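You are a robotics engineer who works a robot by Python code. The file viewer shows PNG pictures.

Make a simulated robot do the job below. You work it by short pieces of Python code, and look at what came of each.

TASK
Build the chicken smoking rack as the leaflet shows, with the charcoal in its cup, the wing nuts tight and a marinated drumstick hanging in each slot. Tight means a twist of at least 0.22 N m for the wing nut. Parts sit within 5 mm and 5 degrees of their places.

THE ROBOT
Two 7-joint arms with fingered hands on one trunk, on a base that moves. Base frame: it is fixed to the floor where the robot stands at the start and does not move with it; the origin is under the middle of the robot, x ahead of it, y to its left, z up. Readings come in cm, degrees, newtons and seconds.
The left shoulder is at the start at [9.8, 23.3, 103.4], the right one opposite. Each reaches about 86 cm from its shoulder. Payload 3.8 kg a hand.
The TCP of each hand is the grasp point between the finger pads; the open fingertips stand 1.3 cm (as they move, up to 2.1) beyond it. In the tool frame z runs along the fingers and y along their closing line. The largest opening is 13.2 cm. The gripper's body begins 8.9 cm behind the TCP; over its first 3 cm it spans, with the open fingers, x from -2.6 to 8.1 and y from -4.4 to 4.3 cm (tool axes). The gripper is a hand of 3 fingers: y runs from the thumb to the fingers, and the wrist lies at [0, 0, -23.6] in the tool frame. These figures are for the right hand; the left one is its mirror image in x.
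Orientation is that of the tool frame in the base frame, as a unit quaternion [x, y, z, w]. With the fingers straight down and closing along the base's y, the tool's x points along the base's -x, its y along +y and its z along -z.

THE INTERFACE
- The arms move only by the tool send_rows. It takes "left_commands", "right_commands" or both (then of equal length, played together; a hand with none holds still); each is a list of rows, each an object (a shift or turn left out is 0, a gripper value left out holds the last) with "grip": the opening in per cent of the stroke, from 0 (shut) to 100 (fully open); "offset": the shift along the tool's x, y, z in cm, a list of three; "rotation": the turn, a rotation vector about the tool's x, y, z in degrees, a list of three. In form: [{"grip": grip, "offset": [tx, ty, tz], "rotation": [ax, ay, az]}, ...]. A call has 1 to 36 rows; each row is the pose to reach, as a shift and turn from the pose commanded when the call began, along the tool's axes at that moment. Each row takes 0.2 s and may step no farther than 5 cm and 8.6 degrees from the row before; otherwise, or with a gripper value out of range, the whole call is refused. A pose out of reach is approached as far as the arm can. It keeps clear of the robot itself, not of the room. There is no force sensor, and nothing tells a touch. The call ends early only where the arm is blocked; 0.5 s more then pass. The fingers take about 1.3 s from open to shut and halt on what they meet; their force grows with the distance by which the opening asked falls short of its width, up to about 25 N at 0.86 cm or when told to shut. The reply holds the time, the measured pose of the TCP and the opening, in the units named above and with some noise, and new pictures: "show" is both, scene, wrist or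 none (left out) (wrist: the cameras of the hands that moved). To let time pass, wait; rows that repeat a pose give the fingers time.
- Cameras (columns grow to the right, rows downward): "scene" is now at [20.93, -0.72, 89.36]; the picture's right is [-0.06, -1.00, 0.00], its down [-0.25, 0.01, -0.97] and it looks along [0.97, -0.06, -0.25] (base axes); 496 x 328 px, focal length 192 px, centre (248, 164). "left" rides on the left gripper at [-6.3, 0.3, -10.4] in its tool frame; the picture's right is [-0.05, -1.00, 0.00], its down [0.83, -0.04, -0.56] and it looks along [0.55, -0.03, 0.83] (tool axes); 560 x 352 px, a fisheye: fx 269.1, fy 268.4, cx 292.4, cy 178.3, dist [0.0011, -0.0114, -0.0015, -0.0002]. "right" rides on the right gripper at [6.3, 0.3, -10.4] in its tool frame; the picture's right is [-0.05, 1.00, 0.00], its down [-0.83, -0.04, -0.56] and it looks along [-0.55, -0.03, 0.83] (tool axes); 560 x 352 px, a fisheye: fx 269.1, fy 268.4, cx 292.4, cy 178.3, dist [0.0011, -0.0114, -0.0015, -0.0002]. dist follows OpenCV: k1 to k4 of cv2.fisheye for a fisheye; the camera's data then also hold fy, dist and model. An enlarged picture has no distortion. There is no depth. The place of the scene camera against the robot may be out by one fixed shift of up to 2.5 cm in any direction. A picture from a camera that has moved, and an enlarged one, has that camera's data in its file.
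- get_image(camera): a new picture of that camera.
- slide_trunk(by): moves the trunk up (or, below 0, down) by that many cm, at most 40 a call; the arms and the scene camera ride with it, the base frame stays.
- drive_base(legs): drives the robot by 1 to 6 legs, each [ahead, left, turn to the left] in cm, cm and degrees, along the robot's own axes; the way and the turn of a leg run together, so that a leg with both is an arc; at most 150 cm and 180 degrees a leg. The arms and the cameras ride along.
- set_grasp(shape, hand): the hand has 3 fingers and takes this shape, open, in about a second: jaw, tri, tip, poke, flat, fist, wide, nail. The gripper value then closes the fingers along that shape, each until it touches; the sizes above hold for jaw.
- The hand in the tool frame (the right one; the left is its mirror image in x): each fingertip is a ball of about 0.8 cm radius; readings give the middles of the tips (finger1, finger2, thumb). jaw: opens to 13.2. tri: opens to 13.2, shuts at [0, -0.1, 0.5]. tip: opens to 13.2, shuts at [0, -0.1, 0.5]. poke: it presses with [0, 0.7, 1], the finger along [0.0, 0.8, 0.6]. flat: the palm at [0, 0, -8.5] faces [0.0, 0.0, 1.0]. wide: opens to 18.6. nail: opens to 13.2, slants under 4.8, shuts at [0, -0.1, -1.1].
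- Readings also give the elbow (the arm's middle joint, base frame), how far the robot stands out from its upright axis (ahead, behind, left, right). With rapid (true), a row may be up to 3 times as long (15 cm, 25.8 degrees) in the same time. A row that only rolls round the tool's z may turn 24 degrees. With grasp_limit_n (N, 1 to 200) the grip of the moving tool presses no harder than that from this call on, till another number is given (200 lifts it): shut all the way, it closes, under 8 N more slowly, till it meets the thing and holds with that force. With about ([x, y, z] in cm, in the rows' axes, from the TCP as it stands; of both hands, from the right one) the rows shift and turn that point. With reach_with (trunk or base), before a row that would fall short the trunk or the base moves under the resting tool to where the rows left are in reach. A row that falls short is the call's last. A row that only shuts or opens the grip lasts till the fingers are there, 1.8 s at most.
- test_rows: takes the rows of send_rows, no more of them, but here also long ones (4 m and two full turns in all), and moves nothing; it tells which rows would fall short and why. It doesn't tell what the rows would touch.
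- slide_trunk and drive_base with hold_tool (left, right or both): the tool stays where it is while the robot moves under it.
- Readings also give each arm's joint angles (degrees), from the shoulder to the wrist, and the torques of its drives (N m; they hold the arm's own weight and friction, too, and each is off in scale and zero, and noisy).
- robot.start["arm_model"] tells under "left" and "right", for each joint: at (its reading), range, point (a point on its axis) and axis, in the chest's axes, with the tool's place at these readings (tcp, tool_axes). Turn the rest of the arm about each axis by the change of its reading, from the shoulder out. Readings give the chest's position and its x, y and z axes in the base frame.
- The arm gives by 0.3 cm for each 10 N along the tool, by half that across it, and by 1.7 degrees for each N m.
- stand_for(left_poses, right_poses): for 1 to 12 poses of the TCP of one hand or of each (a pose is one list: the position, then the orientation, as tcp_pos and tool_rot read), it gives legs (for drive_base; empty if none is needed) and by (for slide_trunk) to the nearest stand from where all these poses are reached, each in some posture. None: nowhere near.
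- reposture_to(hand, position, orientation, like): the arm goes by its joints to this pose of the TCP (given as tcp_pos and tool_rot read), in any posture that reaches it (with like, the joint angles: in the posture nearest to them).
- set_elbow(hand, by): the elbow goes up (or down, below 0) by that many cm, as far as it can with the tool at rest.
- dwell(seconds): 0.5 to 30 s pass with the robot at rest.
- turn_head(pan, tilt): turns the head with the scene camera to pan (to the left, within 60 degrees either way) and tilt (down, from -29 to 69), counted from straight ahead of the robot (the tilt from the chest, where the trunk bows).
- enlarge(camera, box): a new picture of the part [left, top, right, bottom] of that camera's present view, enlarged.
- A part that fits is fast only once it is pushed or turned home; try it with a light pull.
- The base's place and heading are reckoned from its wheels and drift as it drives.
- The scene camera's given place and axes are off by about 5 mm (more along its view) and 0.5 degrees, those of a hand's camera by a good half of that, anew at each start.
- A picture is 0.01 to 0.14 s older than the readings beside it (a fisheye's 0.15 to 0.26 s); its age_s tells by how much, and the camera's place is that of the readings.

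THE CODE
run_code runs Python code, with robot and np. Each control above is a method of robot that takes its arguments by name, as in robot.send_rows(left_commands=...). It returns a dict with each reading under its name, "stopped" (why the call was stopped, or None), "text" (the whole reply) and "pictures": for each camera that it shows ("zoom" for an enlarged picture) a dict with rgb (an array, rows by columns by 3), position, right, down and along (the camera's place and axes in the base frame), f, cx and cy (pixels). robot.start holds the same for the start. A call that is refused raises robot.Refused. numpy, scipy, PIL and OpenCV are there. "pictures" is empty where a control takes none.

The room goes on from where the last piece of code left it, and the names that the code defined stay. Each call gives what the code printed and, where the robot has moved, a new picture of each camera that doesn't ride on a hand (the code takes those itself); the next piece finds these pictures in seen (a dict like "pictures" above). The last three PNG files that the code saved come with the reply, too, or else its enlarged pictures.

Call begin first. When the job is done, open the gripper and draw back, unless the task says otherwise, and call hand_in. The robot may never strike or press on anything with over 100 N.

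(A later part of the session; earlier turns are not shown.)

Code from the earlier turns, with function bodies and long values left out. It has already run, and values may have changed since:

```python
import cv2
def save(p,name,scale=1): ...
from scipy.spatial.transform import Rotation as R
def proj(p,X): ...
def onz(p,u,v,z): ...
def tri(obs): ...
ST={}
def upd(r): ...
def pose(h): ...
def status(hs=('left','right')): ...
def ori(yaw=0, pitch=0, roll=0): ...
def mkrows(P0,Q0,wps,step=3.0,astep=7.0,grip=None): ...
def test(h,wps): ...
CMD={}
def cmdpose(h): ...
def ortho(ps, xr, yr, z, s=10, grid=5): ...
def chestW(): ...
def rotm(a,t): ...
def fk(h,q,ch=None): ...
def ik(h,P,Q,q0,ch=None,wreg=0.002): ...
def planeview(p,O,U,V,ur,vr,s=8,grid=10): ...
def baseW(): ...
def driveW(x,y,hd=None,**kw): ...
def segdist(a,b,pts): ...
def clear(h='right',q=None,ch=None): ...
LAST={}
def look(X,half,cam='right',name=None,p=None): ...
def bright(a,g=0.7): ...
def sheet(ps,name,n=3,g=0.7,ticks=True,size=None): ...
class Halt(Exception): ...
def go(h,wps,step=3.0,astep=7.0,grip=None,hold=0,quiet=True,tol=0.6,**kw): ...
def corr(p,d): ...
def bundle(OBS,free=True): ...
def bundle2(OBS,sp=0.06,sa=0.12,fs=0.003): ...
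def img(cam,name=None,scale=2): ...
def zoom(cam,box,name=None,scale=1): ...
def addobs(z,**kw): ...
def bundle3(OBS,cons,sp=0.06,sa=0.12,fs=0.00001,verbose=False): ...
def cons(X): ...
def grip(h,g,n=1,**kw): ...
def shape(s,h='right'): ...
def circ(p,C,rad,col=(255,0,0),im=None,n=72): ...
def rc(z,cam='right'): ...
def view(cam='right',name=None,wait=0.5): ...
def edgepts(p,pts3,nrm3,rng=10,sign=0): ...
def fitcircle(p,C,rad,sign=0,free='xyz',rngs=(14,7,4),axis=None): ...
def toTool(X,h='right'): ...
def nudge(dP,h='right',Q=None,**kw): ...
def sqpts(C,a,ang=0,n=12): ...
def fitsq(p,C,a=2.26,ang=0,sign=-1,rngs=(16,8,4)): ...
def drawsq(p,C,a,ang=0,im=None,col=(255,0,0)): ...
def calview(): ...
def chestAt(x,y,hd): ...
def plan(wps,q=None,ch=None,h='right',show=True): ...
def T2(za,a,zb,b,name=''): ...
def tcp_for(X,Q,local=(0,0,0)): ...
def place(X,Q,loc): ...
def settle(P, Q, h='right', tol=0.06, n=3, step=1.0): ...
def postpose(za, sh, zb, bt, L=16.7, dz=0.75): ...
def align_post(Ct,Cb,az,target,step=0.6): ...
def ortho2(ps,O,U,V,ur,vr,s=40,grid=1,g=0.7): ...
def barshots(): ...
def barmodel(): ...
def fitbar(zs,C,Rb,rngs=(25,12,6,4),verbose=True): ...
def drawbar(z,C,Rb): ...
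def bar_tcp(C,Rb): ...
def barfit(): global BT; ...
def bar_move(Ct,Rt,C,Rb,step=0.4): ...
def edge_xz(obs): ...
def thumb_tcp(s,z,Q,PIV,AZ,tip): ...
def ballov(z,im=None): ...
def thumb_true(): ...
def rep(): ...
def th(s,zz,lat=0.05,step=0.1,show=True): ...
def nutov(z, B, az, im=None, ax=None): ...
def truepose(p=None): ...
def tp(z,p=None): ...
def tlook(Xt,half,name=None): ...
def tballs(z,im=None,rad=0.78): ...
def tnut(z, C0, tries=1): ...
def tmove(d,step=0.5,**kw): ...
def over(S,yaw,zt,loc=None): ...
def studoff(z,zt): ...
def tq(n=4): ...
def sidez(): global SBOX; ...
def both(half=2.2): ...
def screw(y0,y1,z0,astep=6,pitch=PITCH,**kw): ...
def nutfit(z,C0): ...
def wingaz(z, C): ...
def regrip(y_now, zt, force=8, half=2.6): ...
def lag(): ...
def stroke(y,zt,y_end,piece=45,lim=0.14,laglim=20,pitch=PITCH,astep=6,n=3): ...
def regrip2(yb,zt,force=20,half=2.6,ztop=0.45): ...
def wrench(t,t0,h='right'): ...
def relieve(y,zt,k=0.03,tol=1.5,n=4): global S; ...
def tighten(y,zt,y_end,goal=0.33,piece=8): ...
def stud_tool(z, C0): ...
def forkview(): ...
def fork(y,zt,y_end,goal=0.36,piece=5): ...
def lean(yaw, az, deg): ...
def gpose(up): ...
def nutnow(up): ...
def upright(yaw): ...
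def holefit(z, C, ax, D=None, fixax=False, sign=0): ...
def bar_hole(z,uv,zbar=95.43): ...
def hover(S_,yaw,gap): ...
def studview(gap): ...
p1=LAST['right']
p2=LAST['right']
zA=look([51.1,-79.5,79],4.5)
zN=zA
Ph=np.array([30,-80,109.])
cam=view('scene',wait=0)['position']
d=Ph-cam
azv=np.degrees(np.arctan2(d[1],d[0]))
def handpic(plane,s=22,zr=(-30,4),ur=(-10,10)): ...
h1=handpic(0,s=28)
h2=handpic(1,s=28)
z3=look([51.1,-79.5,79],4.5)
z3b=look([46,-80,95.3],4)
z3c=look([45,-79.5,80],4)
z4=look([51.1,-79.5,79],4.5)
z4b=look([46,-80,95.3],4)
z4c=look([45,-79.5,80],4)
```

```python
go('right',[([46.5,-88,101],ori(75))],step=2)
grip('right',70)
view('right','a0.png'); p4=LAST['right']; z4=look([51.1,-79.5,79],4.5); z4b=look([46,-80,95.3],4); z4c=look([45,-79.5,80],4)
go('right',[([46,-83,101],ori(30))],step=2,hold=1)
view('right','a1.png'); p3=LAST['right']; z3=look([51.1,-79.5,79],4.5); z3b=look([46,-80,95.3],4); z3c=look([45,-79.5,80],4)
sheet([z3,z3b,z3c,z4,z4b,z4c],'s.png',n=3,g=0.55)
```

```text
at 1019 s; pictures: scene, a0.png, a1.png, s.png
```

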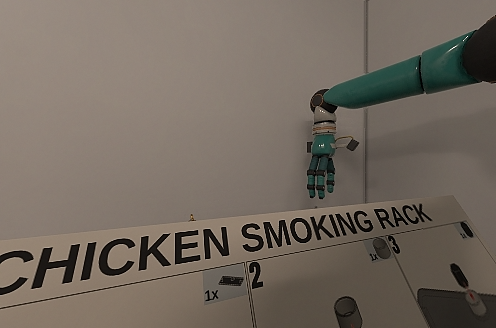

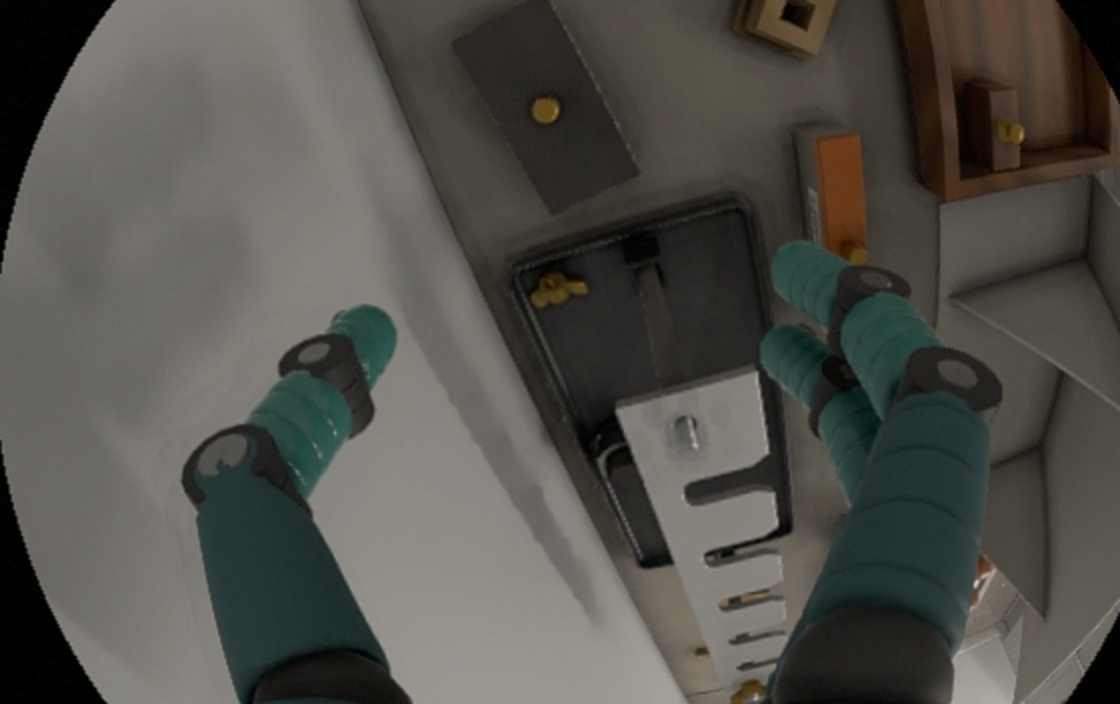

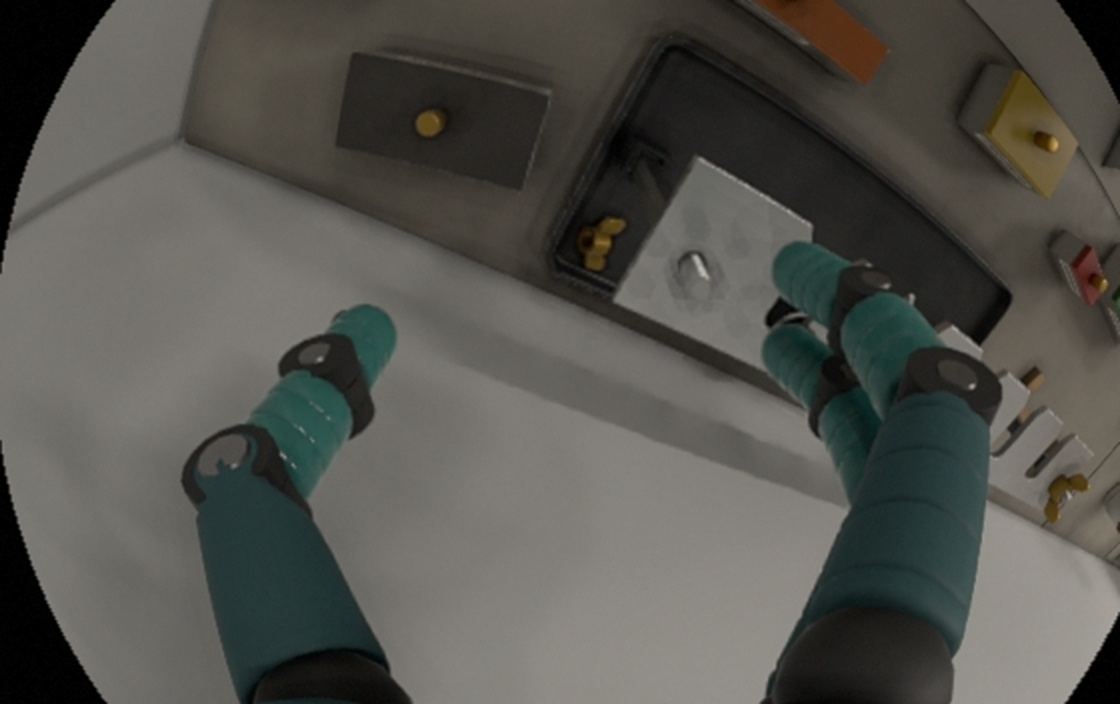

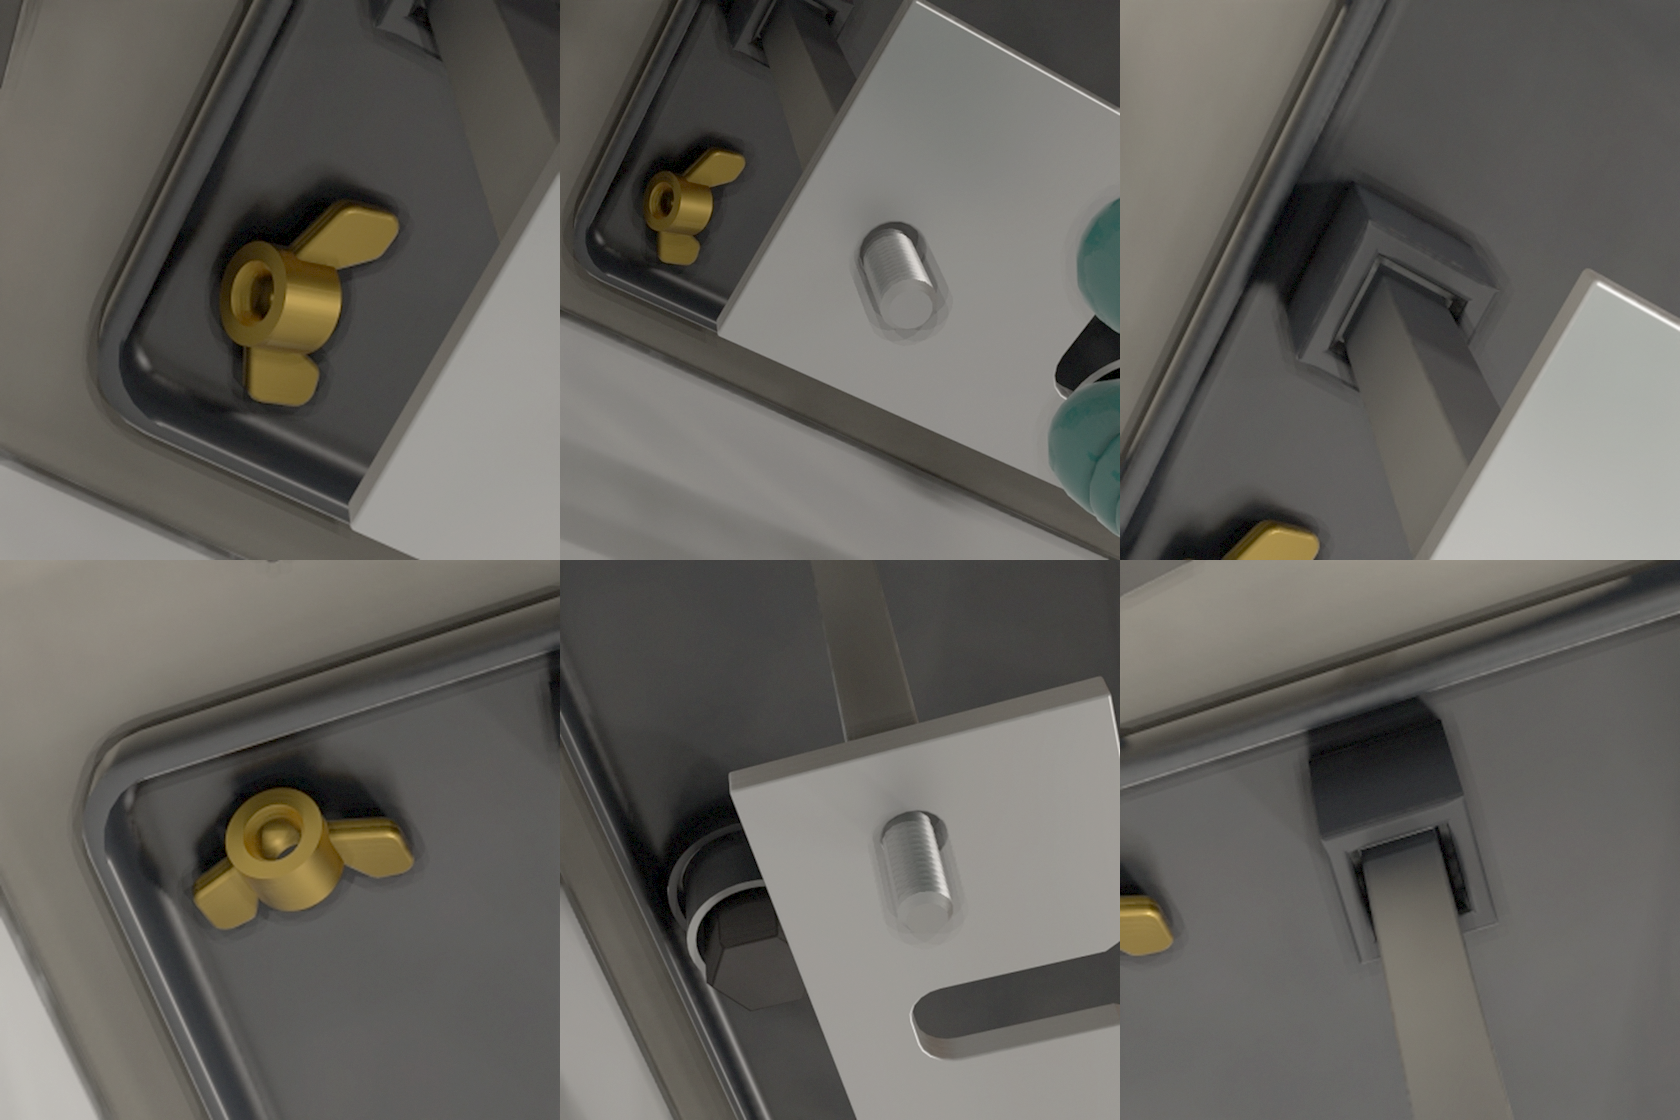

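```python
print('base centre',tri([(z3,254,293),(z4,274,273),(zN,327,236)]))
print('near wing tip',tri([(z3,396,228),(z4,411,303),(zN,232,374)]))
print('far wing tip',tri([(z3,305,402),(z4,222,366),(zN,198,112)]))
print('bar corner back',tri([(z3b,161,334),(z4b,172,233)]),'front',tri([(z3b,358,6),(z4b,549,137)]))
print('stud top',tri([(z3b,348,306),(z4b,364,353)]))
print('socket top corners',tri([(z3c,179,360),(z4c,203,283)]),tri([(z3c,249,219),(z4c,344,239)]),tri([(z3c,378,290),(z4c,377,363)]))
print('tin corners',tri([(p3,261,94.5),(p4,277.5,106.5)]),tri([(p3,276,46),(p4,319,87)]),tri([(p3,168.5,73),(p4,226,22.5)]),'knob',tri([(p3,214.5,61.5),(p4,272,55)]))
print('table back edge',[onz(p3,u,v,78.04) for u,v in((93,71),(200,113),(400,195))],[onz(p4,u,v,78.04) for u,v in((180,0),(240,145),(300,262))])
print('wall corner line',[tri([(p3,u,v),(p1,126,168)]) for u,v in((91,69),)], onz(p1,129,166,78.04))
for zz in (79.0,79.4): print(zz,'rim right',[onz(z3,u,v,zz) for u,v in((252,0),(110,320))],[onz(z4,u,v,zz) for u,v in((540,72),(150,200))],'back',[onz(z3,u,v,zz) for u,v in((330,505),)],[onz(z4,u,v,zz) for u,v in((210,555),)])
```

```text
base centre (array([ 51.09, -80.07,  79.71]), [0.08, 0.11, 0.1])
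near wing tip (array([ 49.3 , -78.27,  78.63]), [0.13, 0.17, 0.05])
far wing tip (array([ 52.82, -78.17,  78.64]), [0.09, 0.12, 0.08])
bar corner back (array([ 47.21, -81.11,  95.4 ]), [0.05, 0.05]) front (array([ 41.72, -81.14,  95.44]), [0.08, 0.08])
stud top (array([ 44.95, -79.52,  97.06]), [0.05, 0.05])
socket top corners (array([ 46.01, -80.65,  81.8 ]), [0.08, 0.08]) (array([ 43.78, -80.7 ,  81.83]), [0.06, 0.06]) (array([ 43.78, -78.43,  81.66]), [0.07, 0.07])
tin corners (array([ 48.99, -85.22,  82.06]), [0.16, 0.16]) (array([ 43.61, -85.97,  81.46]), [0.11, 0.11]) (array([ 50.88, -96.27,  82.1 ]), [0.09, 0.09]) knob (array([ 47.35, -91.22,  83.34]), [0.04, 0.04])
table back edge [array([  56.18, -110.39,   78.04]), array([ 56.12, -91.62,  78.04]), array([ 55.02, -58.36,  78.04])] [array([  55.99, -101.99,   78.04]), array([ 56.32, -80.51,  78.04]), array([ 55.81, -53.67,  78.04])]
wall corner line [(array([  52.1 , -104.84,   86.12]), [0.08, 0.08])] [  56.16 -110.98   78.04]
79.0 rim right [array([ 47.14, -82.06,  79.  ]), array([ 52.9 , -81.84,  79.  ])] [array([ 45.83, -81.78,  79.  ]), array([ 52.64, -81.67,  79.  ])] back [array([ 54.32, -76.85,  79.  ])] [array([ 54.23, -74.71,  79.  ])]
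79.4 rim right [array([ 47.05, -82.11,  79.4 ]), array([ 52.74, -81.89,  79.4 ])] [array([ 45.82, -81.93,  79.4 ]), array([ 52.53, -81.83,  79.4 ])] back [array([ 54.14, -76.96,  79.4 ])] [array([ 54.11, -74.95,  79.4 ])]
at 1019 s; pictures: none, as the robot has not moved
```

```python
def fib(n):
    i=np.arange(n)+.5; ph=np.arccos(1-2*i/n); th=np.pi*(1+5**.5)*i; return np.stack([np.cos(th)*np.sin(ph),np.sin(th)*np.sin(ph),np.cos(ph)],1)
FB=fib(40)
def caps(a,b,r,n=5): return np.vstack([np.array(a)+(np.array(b)-a)*k+r*FB for k in np.linspace(0,1,n)])
def disc(c,r,hw):
    t=np.linspace(0,2*np.pi,16,endpoint=False); return np.vstack([np.array(c)+np.stack([0*t+s*hw,r*np.cos(t),r*np.sin(t)],1) for s in(-1,0,1)])
def boxp(lo,hi,d=0.6):
    g=np.meshgrid(*[np.linspace(l,h,max(2,int((h-l)/d)+2)) for l,h in zip(lo,hi)]); return np.stack([x.ravel() for x in g],1)
def handpts(Y):
    d=Y-1.35; parts={}
    f=[]
    for x in(1.2,-1.2):
        tp_=[x,Y,0.47]; dj=[x,3.15+0.8*d,-1.1-0.1*d]; kn=[x,4.55+0.45*d,-4.5]; ba=[x,3.1,-9.7]
        f+=[caps(tp_,dj,0.8),caps(dj,kn,0.8),caps(kn,ba,0.92,7),disc(dj,0.85,0.85),disc(kn,0.95,0.9),np.array([[x+s*0.5,Y+a,0.47+b] for s in(-1,1) for a,b in((0.15,1.0),(0.85,0.7))])]
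    parts['fingers']=np.vstack(f)
    tp_=[0,-Y-0.08,0.43]; dj=[0,-2.6-0.8*d,-1.55]; kn=[0,-4.75-0.45*d,-4.4]; ba=[0,-3.1,-9.3]
    parts['thumb']=np.vstack([caps(tp_,dj,0.85),caps(dj,kn,0.9),caps(kn,ba,1.15,7),disc(dj,0.95,1.0),disc(kn,1.05,1.15),np.array([[s*0.55,-Y-0.08-a,0.43+b] for s in(-1,1) for a,b in((0.3,1.05),(0.95,0.6))])])
    t=np.linspace(0,2*np.pi,40,endpoint=False); pal=[]
    for zz,ax_,ay in((-8.9,2.0,3.8),(-9.7,2.6,4.4),(-10.5,2.85,4.65),(-11.5,2.9,4.65),(-12.5,3.2,4.45),(-13.5,2.85,4.1),(-14.5,2.75,3.55),(-15.5,2.75,2.85),(-16.3,3.0,3.0),(-17,3.05,3.05),(-18,3.05,3.05),(-19,3.05,3.05),(-20,3.0,3.0)):
        pal.append(np.stack([ax_*np.sign(np.cos(t))*np.abs(np.cos(t))**0.8,ay*np.sign(np.sin(t))*np.abs(np.sin(t))**0.8,0*t+zz],1) if zz>-15 else np.stack([ax_*np.cos(t),ay*np.sin(t),0*t+zz],1))
    parts['palm']=np.vstack(pal+[np.array([0,0,-24])+4.0*fib(80)])
    parts['plate']=boxp([-4.85,-1.3,-14.1],[-3,1.3,-10.4])
    parts['cam']=np.vstack([boxp([5.8,-0.8,-13.9],[8.6,1.4,-10.3]),boxp([3,-0.3,-14.5],[7.3,0.8,-11.6])])
    return parts
def dbox(X,lo,hi):
    q=np.maximum(np.array(lo)-X,X-np.array(hi)); return np.linalg.norm(np.maximum(q,0),axis=1)+np.minimum(q.max(1),0)
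_e=np.array([48.99-43.61,-85.22+85.97]); _e/=np.linalg.norm(_e); _n=np.array([_e[1],-_e[0]])
def envd(X):
    T=np.stack([(X[:,:2]-[43.61,-85.97])@_e,(X[:,:2]-[43.61,-85.97])@_n,X[:,2]],1)
    return {'wall':56.15-X[:,0],'bar':dbox(X,[41.7,-81.15,95.0],[47.25,-46.8,95.45]),'stud':dbox(X,[44.5,-79.95,95],[45.4,-79.1,97.15]),
     'post':dbox(X,[44.2,-80.22,78],[45.6,-78.82,95]),'socket':dbox(X,[43.78,-80.68,78],[46.03,-78.42,81.8]),
     'rim':np.minimum(dbox(X,[36.9,-82.1,70],[54.4,-81.55,79.42]),dbox(X,[53.85,-82.1,70],[54.4,-46,79.42])),
     'tin':np.minimum(dbox(T,[-0.1,-0.1,70],[5.7,11.3,82.1]),dbox(X,[46.5,-92.05,70],[48.2,-90.4,83.6])),
     'cup':dbox(X,[47.8,-66.6,70],[53,-61.4,82.7]),'orange':dbox(X,[30.9,-85.5,70],[34,-70.5,83.5]),'holder':dbox(X,[27,-101,70],[36,-89,84])}
def hclear(P,Q,Y,k=4,floor=False):
    out=[]
    for nm,pts in handpts(Y).items():
        X=P+Q.apply(pts)
        for en,d in envd(X).items(): out.append((round(float(d.min()),2),nm,en))
        if floor: out.append((round(float(X[:,2].min()-78.3),2),nm,'floor'))
    return sorted(out)[:k]
def ori2(yaw,lx,ly): # wrist leaning by lx toward +x and ly toward +y (degrees)
    return R.from_rotvec(np.radians([-ly,lx,0]))*ori(yaw)
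def thumbpose(X,Q,Y): return np.asarray(X,float)-Q.apply([0,-Y-0.08,0.43])
import itertools,time
t_=time.time()
for Y in (1.7,):
    res=[]
    for yaw,lx,ly in itertools.product((10,20,30,40),(-4,0,4),(-15,-22,-29)):
        Q=ori2(yaw,lx,ly); c=min(hclear(thumbpose(X,Q,Y),Q,Y,1)[0] for X in([50.9,-76.6,80.2],[50.8,-75.9,81.1],[51.2,-79.0,79.9],[51.1,-80.5,80.3]))
        res.append((c,yaw,lx,ly))
    for r_ in sorted(res,reverse=True)[:8]: print(Y,r_)
print(time.time()-t_)
```

```text
1.7 ((-0.02, 'plate', 'wall'), 30, 4, -29)
1.7 ((-0.08, 'cam', 'post'), 30, 4, -22)
1.7 ((-0.15, 'palm', 'bar'), 20, 0, -29)
1.7 ((-0.19, 'palm', 'bar'), 40, 4, -22)
1.7 ((-0.2, 'palm', 'bar'), 20, -4, -29)
1.7 ((-0.2, 'palm', 'bar'), 10, -4, -29)
1.7 ((-0.2, 'cam', 'bar'), 40, 0, -15)
1.7 ((-0.21, 'palm', 'bar'), 30, -4, -22)
1.7681045532226562
at 1019 s; pictures: none, as the robot has not moved
```

```python
from scipy.optimize import minimize
from functools import lru_cache
@lru_cache(50)
def HPALL(Y): return np.vstack(list(handpts(Y).values()))
def cmin(P,Q,Y,skip=('rim',)):
    X=P+Q.apply(HPALL(Y)); return min(float(d.min()) for k,d in envd(X).items() if k not in skip)
def bestori(posefn,Y,starts=((30,2,-22),(45,2,-12),(15,2,-30),(60,0,-20)),bounds=((-10,80),(-15,15),(-40,10))):
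    best=None
    for s0 in starts:
        s=minimize(lambda x:-cmin(posefn(ori2(*x)),ori2(*x),Y),s0,method='Nelder-Mead',bounds=bounds,options=dict(maxfev=120,initial_simplex=np.array(s0)+np.array([[0,0,0],[8,0,0],[0,3,0],[0,0,-6]])))
        if best is None or s.fun<best.fun: best=s
    return best.x
for Y in (1.0,1.7):
  for X in([51.1,-80.5,80.3],[51.0,-78.5,80.2],[50.9,-76.6,80.2],[50.8,-75.9,81.1],[51.2,-79.0,79.9]):
    x=bestori(lambda Q:thumbpose(X,Q,Y),Y); Q=ori2(*x); print(Y,X,x.round(0),hclear(thumbpose(X,Q,Y),Q,Y))
```

```text
1.0 [51.1, -80.5, 80.3] [ 16.  -5. -27.] [(0.37, 'thumb', 'rim'), (1.31, 'fingers', 'post'), (1.31, 'palm', 'bar'), (1.31, 'plate', 'wall')]
1.0 [51.0, -78.5, 80.2] [ 15.  -5. -34.] [(0.85, 'thumb', 'rim'), (1.36, 'fingers', 'post'), (1.36, 'plate', 'wall'), (1.36, 'thumb', 'tin')]
1.0 [50.9, -76.6, 80.2] [  4.  -6. -40.] [(1.08, 'thumb', 'rim'), (1.47, 'cam', 'post'), (1.47, 'palm', 'bar'), (1.47, 'plate', 'wall')]
1.0 [50.8, -75.9, 81.1] [ 31.   1. -40.] [(0.97, 'fingers', 'post'), (0.97, 'palm', 'bar'), (0.97, 'plate', 'wall'), (1.12, 'palm', 'post')]
1.0 [51.2, -79.0, 79.9] [ 14.  -6. -31.] [(0.46, 'thumb', 'rim'), (1.38, 'plate', 'wall'), (1.38, 'thumb', 'tin'), (1.39, 'fingers', 'post')]
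1.7 [51.1, -80.5, 80.3] [ 16.  -4. -30.] [(0.44, 'thumb', 'rim'), (1.27, 'fingers', 'post'), (1.27, 'palm', 'bar'), (1.27, 'plate', 'wall')]
1.7 [51.0, -78.5, 80.2] [ 14.  -4. -37.] [(0.82, 'thumb', 'rim'), (1.32, 'fingers', 'post'), (1.32, 'plate', 'wall'), (1.32, 'thumb', 'tin')]
1.7 [50.9, -76.6, 80.2] [ 18.  -2. -40.] [(1.12, 'palm', 'bar'), (1.12, 'plate', 'wall'), (1.24, 'palm', 'post'), (1.32, 'fingers', 'post')]
1.7 [50.8, -75.9, 81.1] [ 11.  -0. -40.] [(0.71, 'palm', 'bar'), (0.71, 'plate', 'wall'), (1.02, 'cam', 'post'), (1.75, 'palm', 'wall')]
1.7 [51.2, -79.0, 79.9] [ 14.  -5. -34.] [(0.46, 'thumb', 'rim'), (1.36, 'fingers', 'post'), (1.36, 'plate', 'wall'), (1.36, 'thumb', 'tin')]
at 1019 s; pictures: none, as the robot has not moved
```

```python
def gripA(N,Q): return np.array([N[0],N[1],78.3+1.03])-Q.apply([0,0.22,0.47])
for Y in (1.7,):
  for N in ([50.6,-78.5],[51.0,-78.5],[50.3,-78.5],[50.6,-78.0],[50.6,-77.3],[50.6,-79.0]):
    x=bestori(lambda Q:gripA(N,Q),Y,starts=((35,0,-2),(45,1,-2)),bounds=((0,80),(-3,3),(-4,3))); Q=ori2(*x); print(Y,N,x.round(1),hclear(gripA(N,Q),Q,Y,5))
for Y in (1.35,1.7,):
  for X in([50.4,-76.3,81.1],[50.6,-77.5,80.7],[50.9,-79.2,79.9]):
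   for lim in (-22,-30):
    x=bestori(lambda Q:thumbpose(X,Q,Y),Y,starts=((30,2,-20),(45,2,-14),(15,2,-20)),bounds=((-10,80),(-15,15),(lim,10))); Q=ori2(*x); print(Y,X,x.round(0),hclear(thumbpose(X,Q,Y),Q,Y))
```

```text
1.7 [50.6, -78.5] [39.   0.4 -1.2] [(0.42, 'thumb', 'rim'), (0.72, 'cam', 'bar'), (0.72, 'palm', 'bar'), (0.72, 'plate', 'wall'), (0.73, 'thumb', 'wall')]
1.7 [51.0, -78.5] [36.8 -1.6 -4. ] [(0.4, 'thumb', 'rim'), (0.66, 'palm', 'bar'), (0.66, 'plate', 'wall'), (0.66, 'thumb', 'wall'), (0.96, 'cam', 'bar')]
1.7 [50.3, -78.5] [41.9  2.1 -3.6] [(0.53, 'thumb', 'rim'), (0.7, 'palm', 'bar'), (0.7, 'plate', 'wall'), (0.7, 'thumb', 'wall'), (0.84, 'palm', 'wall')]
1.7 [50.6, -78.0] [39.1  0.4 -1.2] [(0.72, 'palm', 'bar'), (0.72, 'plate', 'wall'), (0.73, 'cam', 'bar'), (0.73, 'thumb', 'wall'), (0.75, 'cam', 'post')]
1.7 [50.6, -77.3] [40.4 -0.1 -4. ] [(0.68, 'cam', 'post'), (0.68, 'palm', 'bar'), (0.68, 'thumb', 'wall'), (0.89, 'plate', 'wall'), (0.9, 'cam', 'bar')]
1.7 [50.6, -79.0] [39.1  0.4 -0.9] [(-0.08, 'thumb', 'rim'), (0.73, 'palm', 'bar'), (0.73, 'plate', 'wall'), (0.73, 'thumb', 'wall'), (0.74, 'cam', 'bar')]
1.35 [50.4, -76.3, 81.1] [ 29.   5. -22.] [(0.25, 'palm', 'bar'), (0.27, 'plate', 'wall'), (0.39, 'cam', 'bar'), (0.42, 'cam', 'post')]
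1.35 [50.4, -76.3, 81.1] [ 23.   4. -30.] [(0.36, 'palm', 'bar'), (0.36, 'plate', 'wall'), (0.76, 'palm', 'wall'), (1.26, 'cam', 'post')]
1.35 [50.6, -77.5, 80.7] [ 17.   2. -22.] [(0.4, 'palm', 'bar'), (0.4, 'plate', 'wall'), (0.42, 'cam', 'post'), (0.81, 'cam', 'bar')]
1.35 [50.6, -77.5, 80.7] [  6.   0. -30.] [(0.68, 'cam', 'post'), (0.68, 'palm', 'bar'), (0.68, 'plate', 'wall'), (1.56, 'thumb', 'tin')]
1.35 [50.9, -79.2, 79.9] [ 29.   1. -22.] [(0.7, 'palm', 'bar'), (0.7, 'plate', 'wall'), (0.86, 'thumb', 'rim'), (1.08, 'fingers', 'post')]
1.35 [50.9, -79.2, 79.9] [ 16.  -3. -30.] [(0.57, 'thumb', 'rim'), (1.15, 'palm', 'bar'), (1.15, 'plate', 'wall'), (1.37, 'fingers', 'post')]
1.7 [50.4, -76.3, 81.1] [ 32.   6. -22.] [(0.13, 'palm', 'bar'), (0.13, 'palm', 'wall'), (0.28, 'plate', 'wall'), (0.43, 'cam', 'bar')]
1.7 [50.4, -76.3, 81.1] [ 17.   3. -30.] [(0.39, 'cam', 'post'), (0.39, 'palm', 'bar'), (0.39, 'plate', 'wall'), (0.86, 'palm', 'wall')]
1.7 [50.6, -77.5, 80.7] [ 19.   3. -22.] [(0.36, 'cam', 'post'), (0.36, 'palm', 'bar'), (0.36, 'plate', 'wall'), (0.67, 'cam', 'bar')]
1.7 [50.6, -77.5, 80.7] [  8.   1. -30.] [(0.6, 'cam', 'post'), (0.6, 'palm', 'bar'), (0.6, 'plate', 'wall'), (1.45, 'palm', 'wall')]
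1.7 [50.9, -79.2, 79.9] [ 35.   4. -22.] [(0.59, 'palm', 'bar'), (0.59, 'plate', 'wall'), (0.77, 'palm', 'wall'), (0.8, 'fingers', 'post')]
1.7 [50.9, -79.2, 79.9] [ 21.  -1. -30.] [(0.6, 'thumb', 'rim'), (1.03, 'palm', 'bar'), (1.03, 'plate', 'wall'), (1.15, 'fingers', 'post')]
at 1019 s; pictures: none, as the robot has not moved
```

```python
def pathcheck(wps,Y,start=None,skip=()):
    P0,Q0=start or cmdpose('right')
    for P,Q in wps:
        w=[]
        for Pi,Qi in mkrows(P0,Q0,[(np.asarray(P,float),Q)],1.0,5): w+=[c for c in hclear(Pi,Qi,Y,6,floor=True) if c[2] not in skip][:2]
        seen_=[]; [seen_.append(c) for c in sorted(w) if c[1:] not in [s[1:] for s in seen_]]
        print(np.round(P,1),seen_[:3]); P0,Q0=np.asarray(P,float),Q
Qp=ori2(15,-4.5,-32); Yp=1.35
Tp=thumbpose([51.1,-80.95,80.55],Qp,Yp)
wps=[([46,-88,101],ori(25)),([48,-88,93],Qp),(Tp+Qp.apply([0,0,-6]),Qp),(Tp+Qp.apply([0,0,-2.5]),Qp),(Tp,Qp),(thumbpose([51.1,-80.5,80.2],Qp,Yp),Qp),(thumbpose([50.8,-76.9,80.2],ori2(12,-3,-38),Yp),ori2(12,-3,-38))]
pathcheck(wps,Yp); q=plan(wps)
```

```text
[ 46 -88 101] [(3.15, 'fingers', 'stud'), (4.14, 'fingers', 'bar'), (5.21, 'plate', 'wall')]
[ 48 -88  93] [(3.75, 'fingers', 'bar'), (3.92, 'plate', 'wall'), (5.47, 'fingers', 'stud')]
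[ 50.2 -83.2  86.7] [(1.15, 'fingers', 'bar'), (1.34, 'fingers', 'post'), (2.68, 'plate', 'wall')]
[ 50.5 -81.3  83.7] [(0.92, 'fingers', 'post'), (1.32, 'thumb', 'tin'), (1.5, 'plate', 'wall')]
[ 50.7 -80.   81.6] [(0.05, 'thumb', 'rim'), (1.06, 'fingers', 'post'), (1.1, 'thumb', 'floor')]
[ 50.7 -79.5  81.3] [(0.37, 'thumb', 'rim'), (0.75, 'thumb', 'floor')]
[ 50.5 -76.1  81.4] [(0.7, 'thumb', 'rim'), (0.76, 'thumb', 'floor'), (1.09, 'palm', 'bar')]
[ 46 -88 101] q [  71.   99.  -67.   64.  105.  -88. -106.] err 0.0 clr [15.5 18.5 24.1 22.2] elbow [ 16.2 -89.7 124.8] wrist [ 46.  -88.  124.6]
[ 48 -88  93] q [  55.   83.  -60.   24.  137.  -90. -129.] err 0.0 clr [ 8.4 10.2 25.7 23.5] elbow [ 19.8 -86.9 116.3] wrist [  46.2 -100.5  113. ]
[ 50.2 -83.2  86.7] q [  55.   73.  -61.   20.  136.  -84. -129.] err 0.0 clr [ 4.4  5.9 28.6 25.7] elbow [ 21.7 -83.7 112.7] wrist [ 48.5 -95.7 106.7]
[ 50.5 -81.3  83.7] q [  54.   71.  -61.   21.  136.  -81. -129.] err 0.0 clr [ 2.9  4.3 29.2 27.2] elbow [ 21.9 -82.9 111.2] wrist [ 48.7 -93.8 103.7]
[ 50.7 -80.   81.6] q [  54.   67.  -61.   18.  136.  -80. -130.] err 0.0 clr [ 1.5  3.  29.2 28. ] elbow [ 22.3 -81.6 109.9] wrist [ 48.9 -92.5 101.6]
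[ 50.7 -79.5  81.3] q [  53.   68.  -61.   21.  136.  -78. -129.] err 0.0 clr [ 1.6  3.  29.1 28. ] elbow [ 22.1 -82.  109.9] wrist [ 48.9 -92.1 101.2]
[ 50.5 -76.1  81.4] q [  54.   65.  -59.   18.  139.  -81. -126.] err 0.0 clr [ 0.6  2.1 29.  27.5] elbow [ 22.6 -80.6 109. ] wrist [ 49.3 -90.6 100. ]
at 1019 s; pictures: none, as the robot has not moved
```

```python
print(fk('right',ST['right_joint angles'],chestW())[2][:2], baseW())
print({k:v for k,v in ST.items() if 'stand' in k or 'out' in k})
Qe=ori2(12,-3,-38); QA=ori2(39,0.4,-1)
tests=[([46,-88,101],ori(25)),([48,-88,93],Qp),(Tp,Qp),(thumbpose([50.8,-76.9,80.2],Qe,Yp),Qe),(Tp,Qp),(gripA([50.6,-78],QA),QA)]
for st in ((-17.6,-52,25),(-17.6,-56,25),(-17.6,-52,35),(-17.6,-56,35)):
    print(st); q=plan(tests,ch=chestAt(*st))
```

```text
[[ -9.46 -60.94 117.26]
 [ -4.75 -65.87 118.29]] (array([-17.62, -45.97]), np.float64(25.199999999999996))
{'stands out': [46.0, 28.0, 66.0, 68.7], 'right hand out of reach, approached as far as the arm can': 'row 10 (row 10: the arm is stretched; short by 0.4 cm and 3.0 degrees)', "right joints allow a turn about the tool's z of": [270.0, -70.0], "left joints allow a turn about the tool's z of": [180.0, -210.0]}
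(-17.6, -52, 25)
[ 46 -88 101] q [ 73.  96. -66.  72. 103. -89. -96.] err 0.0 clr [16.5 21.2 24.8 23.1] elbow [ 17.  -95.1 124.7] wrist [ 46.  -88.  124.6]
[ 48 -88  93] q [  52.   90.  -61.   50.  141.  -77. -117.] err 0.0 clr [13.9 18.  25.7 23.5] elbow [ 17.4 -95.6 119. ] wrist [  46.2 -100.5  113. ]
[ 50.7 -80.   81.6] q [  53.   74.  -64.   43.  137.  -66. -117.] err 0.0 clr [ 7.4 10.1 28.4 25.5] elbow [ 21.  -90.7 112. ] wrist [ 48.9 -92.5 101.6]
[ 50.5 -76.1  81.4] q [  53.   71.  -62.   41.  140.  -68. -114.] err 0.0 clr [ 6.   8.6 29.  27.5] elbow [ 21.4 -89.5 110.7] wrist [ 49.3 -90.6 100. ]
[ 50.7 -80.   81.6] q [  53.   74.  -64.   43.  137.  -66. -117.] err 0.0 clr [ 7.4 10.1 29.2 28. ] elbow [ 20.9 -90.7 112. ] wrist [ 48.9 -92.5 101.6]
[ 50.7 -78.2  79.8] q [  69.   70.  -81.   53.  104.  -67. -108.] err 0.0 clr [ 6.7  9.4 28.1 28.1] elbow [ 24.1 -86.  114.5] wrist [ 50.9 -78.6 103.4]
(-17.6, -56, 25)
[ 46 -88 101] q [ 75.  94. -66.  76. 102. -89. -89.] err 0.0 clr [17.3 22.7 24.8 23.1] elbow [ 17.9 -98.2 124.4] wrist [ 46.  -88.  124.6]
[ 48 -88  93] q [  53.   92.  -61.   59.  139.  -71. -111.] err 0.0 clr [16.1 21.4 25.7 23.5] elbow [ 17.1 -99.8 119.7] wrist [  46.2 -100.5  113. ]
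[ 50.7 -80.   81.6] q [  54.   74.  -64.   50.  134.  -62. -110.] err 0.0 clr [10.2 13.7 28.4 25.5] elbow [ 21.1 -94.5 112.4] wrist [ 48.9 -92.5 101.6]
[ 50.5 -76.1  81.4] q [  54.   71.  -63.   48.  138.  -63. -109.] err 0.0 clr [ 8.8 12.  29.  27.5] elbow [ 21.6 -93.3 111. ] wrist [ 49.3 -90.6 100. ]
[ 50.7 -80.   81.6] q [  54.   74.  -64.   50.  134.  -62. -110.] err 0.0 clr [10.2 13.6 29.2 28. ] elbow [ 21.1 -94.5 112.4] wrist [ 48.9 -92.5 101.6]
[ 50.7 -78.2  79.8] q [  71.   67.  -81.   55.  102.  -67. -103.] err 0.0 clr [ 7.9 11.  28.1 28.1] elbow [ 24.9 -88.3 114.4] wrist [ 50.9 -78.6 103.4]
(-17.6, -52, 35)
[ 46 -88 101] q [ 66. 114. -73.  80. 114. -80. -98.] err 0.0 clr [14.6 20.5 24.8 23.1] elbow [ 17.  -93.8 128.8] wrist [ 46.  -88.  124.6]
[ 48 -88  93] q [  21.  105.  -53.   57.  163.  -70. -127.] err 0.01 clr [14.1 19.9 25.7 23.5] elbow [ 19.  -94.  123.5] wrist [  46.3 -100.5  113. ]
[ 50.7 -80.   81.6] q [  31.   88.  -56.   54.  149.  -60. -120.] err 0.0 clr [ 8.5 12.7 28.4 25.5] elbow [ 22.2 -91.4 115.1] wrist [ 48.9 -92.5 101.6]
[ 50.5 -76.1  81.4] q [  32.   85.  -55.   54.  152.  -61. -118.] err 0.0 clr [ 7.3 11.4 29.  27.5] elbow [ 22.7 -90.7 113.6] wrist [ 49.3 -90.6 100. ]
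[ 50.7 -80.   81.6] q [  31.   88.  -56.   54.  149.  -60. -120.] err 0.0 clr [ 8.5 12.7 29.2 28. ] elbow [ 22.2 -91.4 115.1] wrist [ 48.9 -92.5 101.6]
[ 50.7 -78.2  79.8] q [  52.   85.  -70.   66.  105.  -63. -104.] err 0.0 clr [ 7.8 11.9 28.1 28.1] elbow [ 25.4 -87.4 116.3] wrist [ 50.9 -78.6 103.4]
(-17.6, -56, 35)
[ 46 -88 101] q [ 67. 112. -71.  84. 111. -81. -91.] err 0.0 clr [15.6 22.9 24.8 23.1] elbow [ 17.8 -97.4 128.3] wrist [ 46.  -88.  124.6]
[ 48 -88  93] q [  51.  107.  -83.   66.  163.  -63. -124.] err 0.0 clr [15.6 23.  25.7 23.5] elbow [ 19.2 -97.3 125.3] wrist [  46.3 -100.5  113. ]
[ 50.7 -80.   81.6] q [  51.   91.  -84.   61.  161.  -52. -122.] err 0.0 clr [10.9 16.3 28.4 25.5] elbow [ 23.9 -93.6 117.9] wrist [ 48.9 -92.5 101.6]
[ 50.5 -76.1  81.4] q [  48.   87.  -78.   60.  163.  -54. -119.] err 0.0 clr [ 9.8 15.  29.  27.5] elbow [ 24.3 -93.  116.1] wrist [ 49.3 -90.6 100. ]
[ 50.7 -80.   81.6] q [  48.   90.  -80.   61.  159.  -52. -121.] err 0.0 clr [10.8 16.2 29.2 28. ] elbow [ 23.7 -93.8 117.6] wrist [ 48.9 -92.5 101.6]
[ 50.7 -78.2  79.8] q [  70.   84.  -94.   68.  112.  -57. -101.] err 0.0 clr [ 9.8 14.7 28.1 28.1] elbow [ 27.2 -88.4 118.7] wrist [ 50.9 -78.6 103.4]
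at 1019 s; pictures: none, as the robot has not moved
```

```python
go('right',[([44,-81,103],ori(30))],step=2)
r=driveW(-17.7,-53.5); CMD.pop('right',None); status(['right'])
go('right',[([46.5,-88,101],ori(75))],step=2,hold=1)
view('right'); p4=LAST['right']; z4=look([51.1,-79.5,79],4.5); z4b=look([46,-80,95.3],4); z4c=look([45,-79.5,80],4)
go('right',[([46,-83,101],ori(30))],step=2,hold=1)
view('right'); p3=LAST['right']; z3=look([51.1,-79.5,79],4.5); z3b=look([46,-80,95.3],4); z3c=look([45,-79.5,80],4)
sheet([z3,z3b,z3c,z4,z4b,z4c],'s.png',n=3,g=0.55)
```

```text
t 1021.3 base [-18.05 -52.89] 25.5 chest [-18.88 -53.46 117.68] trunk [-47.2, 0.9]
right [ 43.89 -88.21 102.96] x [-0.87 -0.5  -0.  ] y [-0.5   0.87  0.  ] z [ 0.  0. -1.] w 9.07 jaw
   q [73.8, 100.1, -64.6, 78.7, 104.0, -90.2, -96.7] elbow [ 15.18 -97.16 125.46] tq [9.4, 8.47, 5.7, -1.21, -0.09, -0.08, -0.02]
at 1026 s; pictures: scene, s.png
```

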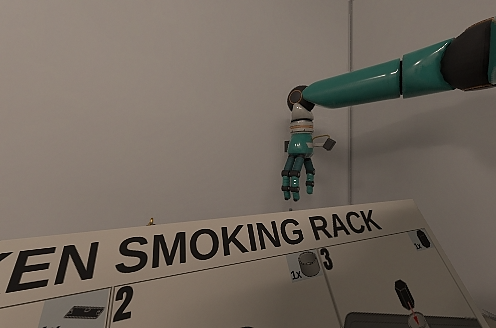

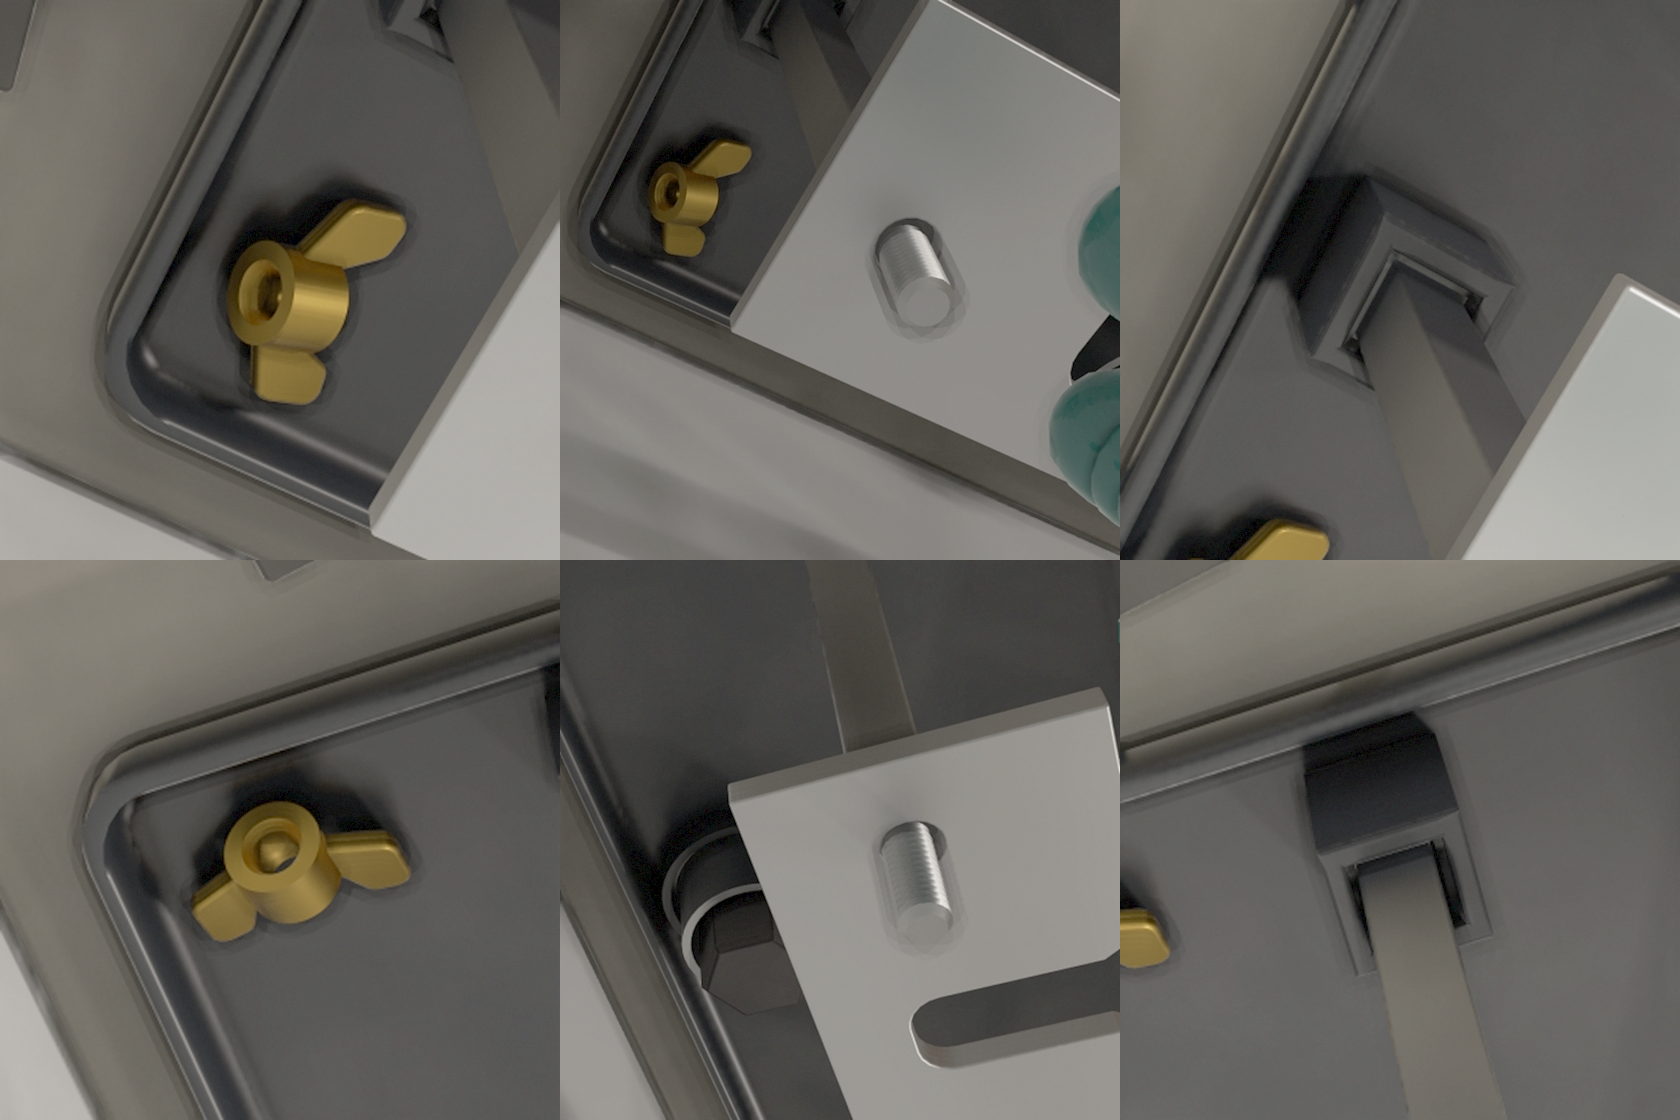

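```python
A_=[tri([(z3,261,293),(z4,272,287)])[0]-[51.09,-80.07,79.71],tri([(z3b,175,333),(z4b,171,244)])[0]-[47.21,-81.11,95.4],tri([(z3b,364,302),(z4b,364,364)])[0]-[44.95,-79.52,97.06],tri([(z3c,191,358),(z4c,199,298)])[0]-[46.01,-80.65,81.8]]
print(np.array(A_)); DE=np.mean(A_,0); DE[2]=0; print(DE, truepose()[0]-cmdpose('right')[0], pose('right')[0]-cmdpose('right')[0])
_envd0=envd
def envd(X): return _envd0(X-DE)
grip('right',9); print(ST['right_fingertips'])
Tp=thumbpose(DE+[51.1,-80.8,80.5],Qp,Yp)
wps=[([46,-88,101],ori(25)),([48,-88.5,93],Qp),(Tp+Qp.apply([0,0,-6])+[0,-0.7,0],Qp),(Tp+Qp.apply([0,0,-2.5]),Qp)]
pathcheck(wps,Yp); q=plan(wps)
```

```text
[[ 0.01  0.25 -0.2 ]
 [ 0.04  0.27 -0.17]
 [-0.02  0.26 -0.14]
 [ 0.01  0.23 -0.26]]
[0.01 0.25 0.  ] [-0.12 -0.15 -0.08] [-0.    0.05 -0.09]
[[1.18, 1.21, 0.5], [-1.22, 1.16, 0.51], [-0.04, -1.5, 0.27]]
[ 46 -88 101] [(3.26, 'fingers', 'stud'), (4.19, 'fingers', 'bar'), (5.22, 'plate', 'wall')]
[ 48.  -88.5  93. ] [(3.93, 'plate', 'wall'), (4.36, 'fingers', 'bar'), (5.69, 'fingers', 'stud')]
[ 50.2 -83.5  86.6] [(1.69, 'fingers', 'bar'), (1.7, 'plate', 'wall'), (1.82, 'fingers', 'post')]
[ 50.5 -80.9  83.7] [(0.94, 'fingers', 'post'), (1.35, 'thumb', 'tin'), (1.5, 'plate', 'wall')]
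[ 46 -88 101] q [ 73.  95. -65.  73. 102. -89. -94.] err 0.0 clr [16.8 21.6 24.8 23.1] elbow [ 17.2 -96.1 124.5] wrist [ 46.  -88.  124.6]
[ 48.  -88.5  93. ] q [  51.   90.  -60.   51.  140.  -76. -116.] err 0.0 clr [14.6 19.  25.8 23.6] elbow [ 17.2 -96.9 119. ] wrist [  46.2 -101.   113. ]
[ 50.2 -83.5  86.6] q [  53.   80.  -61.   47.  136.  -70. -114.] err 0.0 clr [10.9 14.3 28.8 25.9] elbow [ 19.8 -93.9 114.9] wrist [ 48.5 -96.  106.6]
[ 50.5 -80.9  83.7] q [  52.   77.  -62.   47.  135.  -66. -114.] err 0.0 clr [ 9.5 12.5 29.1 27.1] elbow [ 20.4 -92.8 113.3] wrist [ 48.7 -93.4 103.7]
at 1029 s; pictures: scene
```

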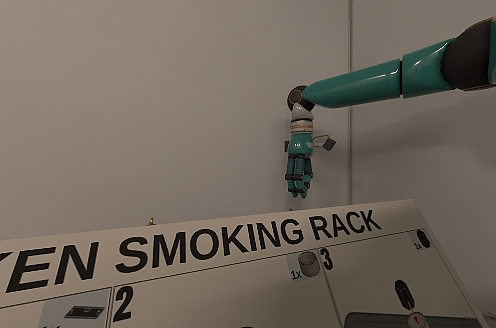

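```python
go('right',wps[:2],step=2,astep=5); go('right',wps[2:3],step=1.0,hold=1); print(tq(2),clear())
go('right',wps[3:],step=0.5,hold=1); print(tq(2),clear())
view('right','a0.png'); z=look(DE+[51.1,-80.07,79.7],4); zA=z
P,Q=truepose(); save(tballs(tp(z)),'s.png',2); print(P-cmdpose('right')[0])
```

```text
[10.84 13.5   4.11 -1.2   0.36 -0.08 -0.02] [10.95 14.47 29.37 26.66]
[11.3  12.9   4.33 -0.95  0.43 -0.07 -0.01] [ 9.58 12.81 29.05 27.1 ]
[-0.04 -0.13 -0.01]
at 1038 s; pictures: scene, a0.png, s.png
```

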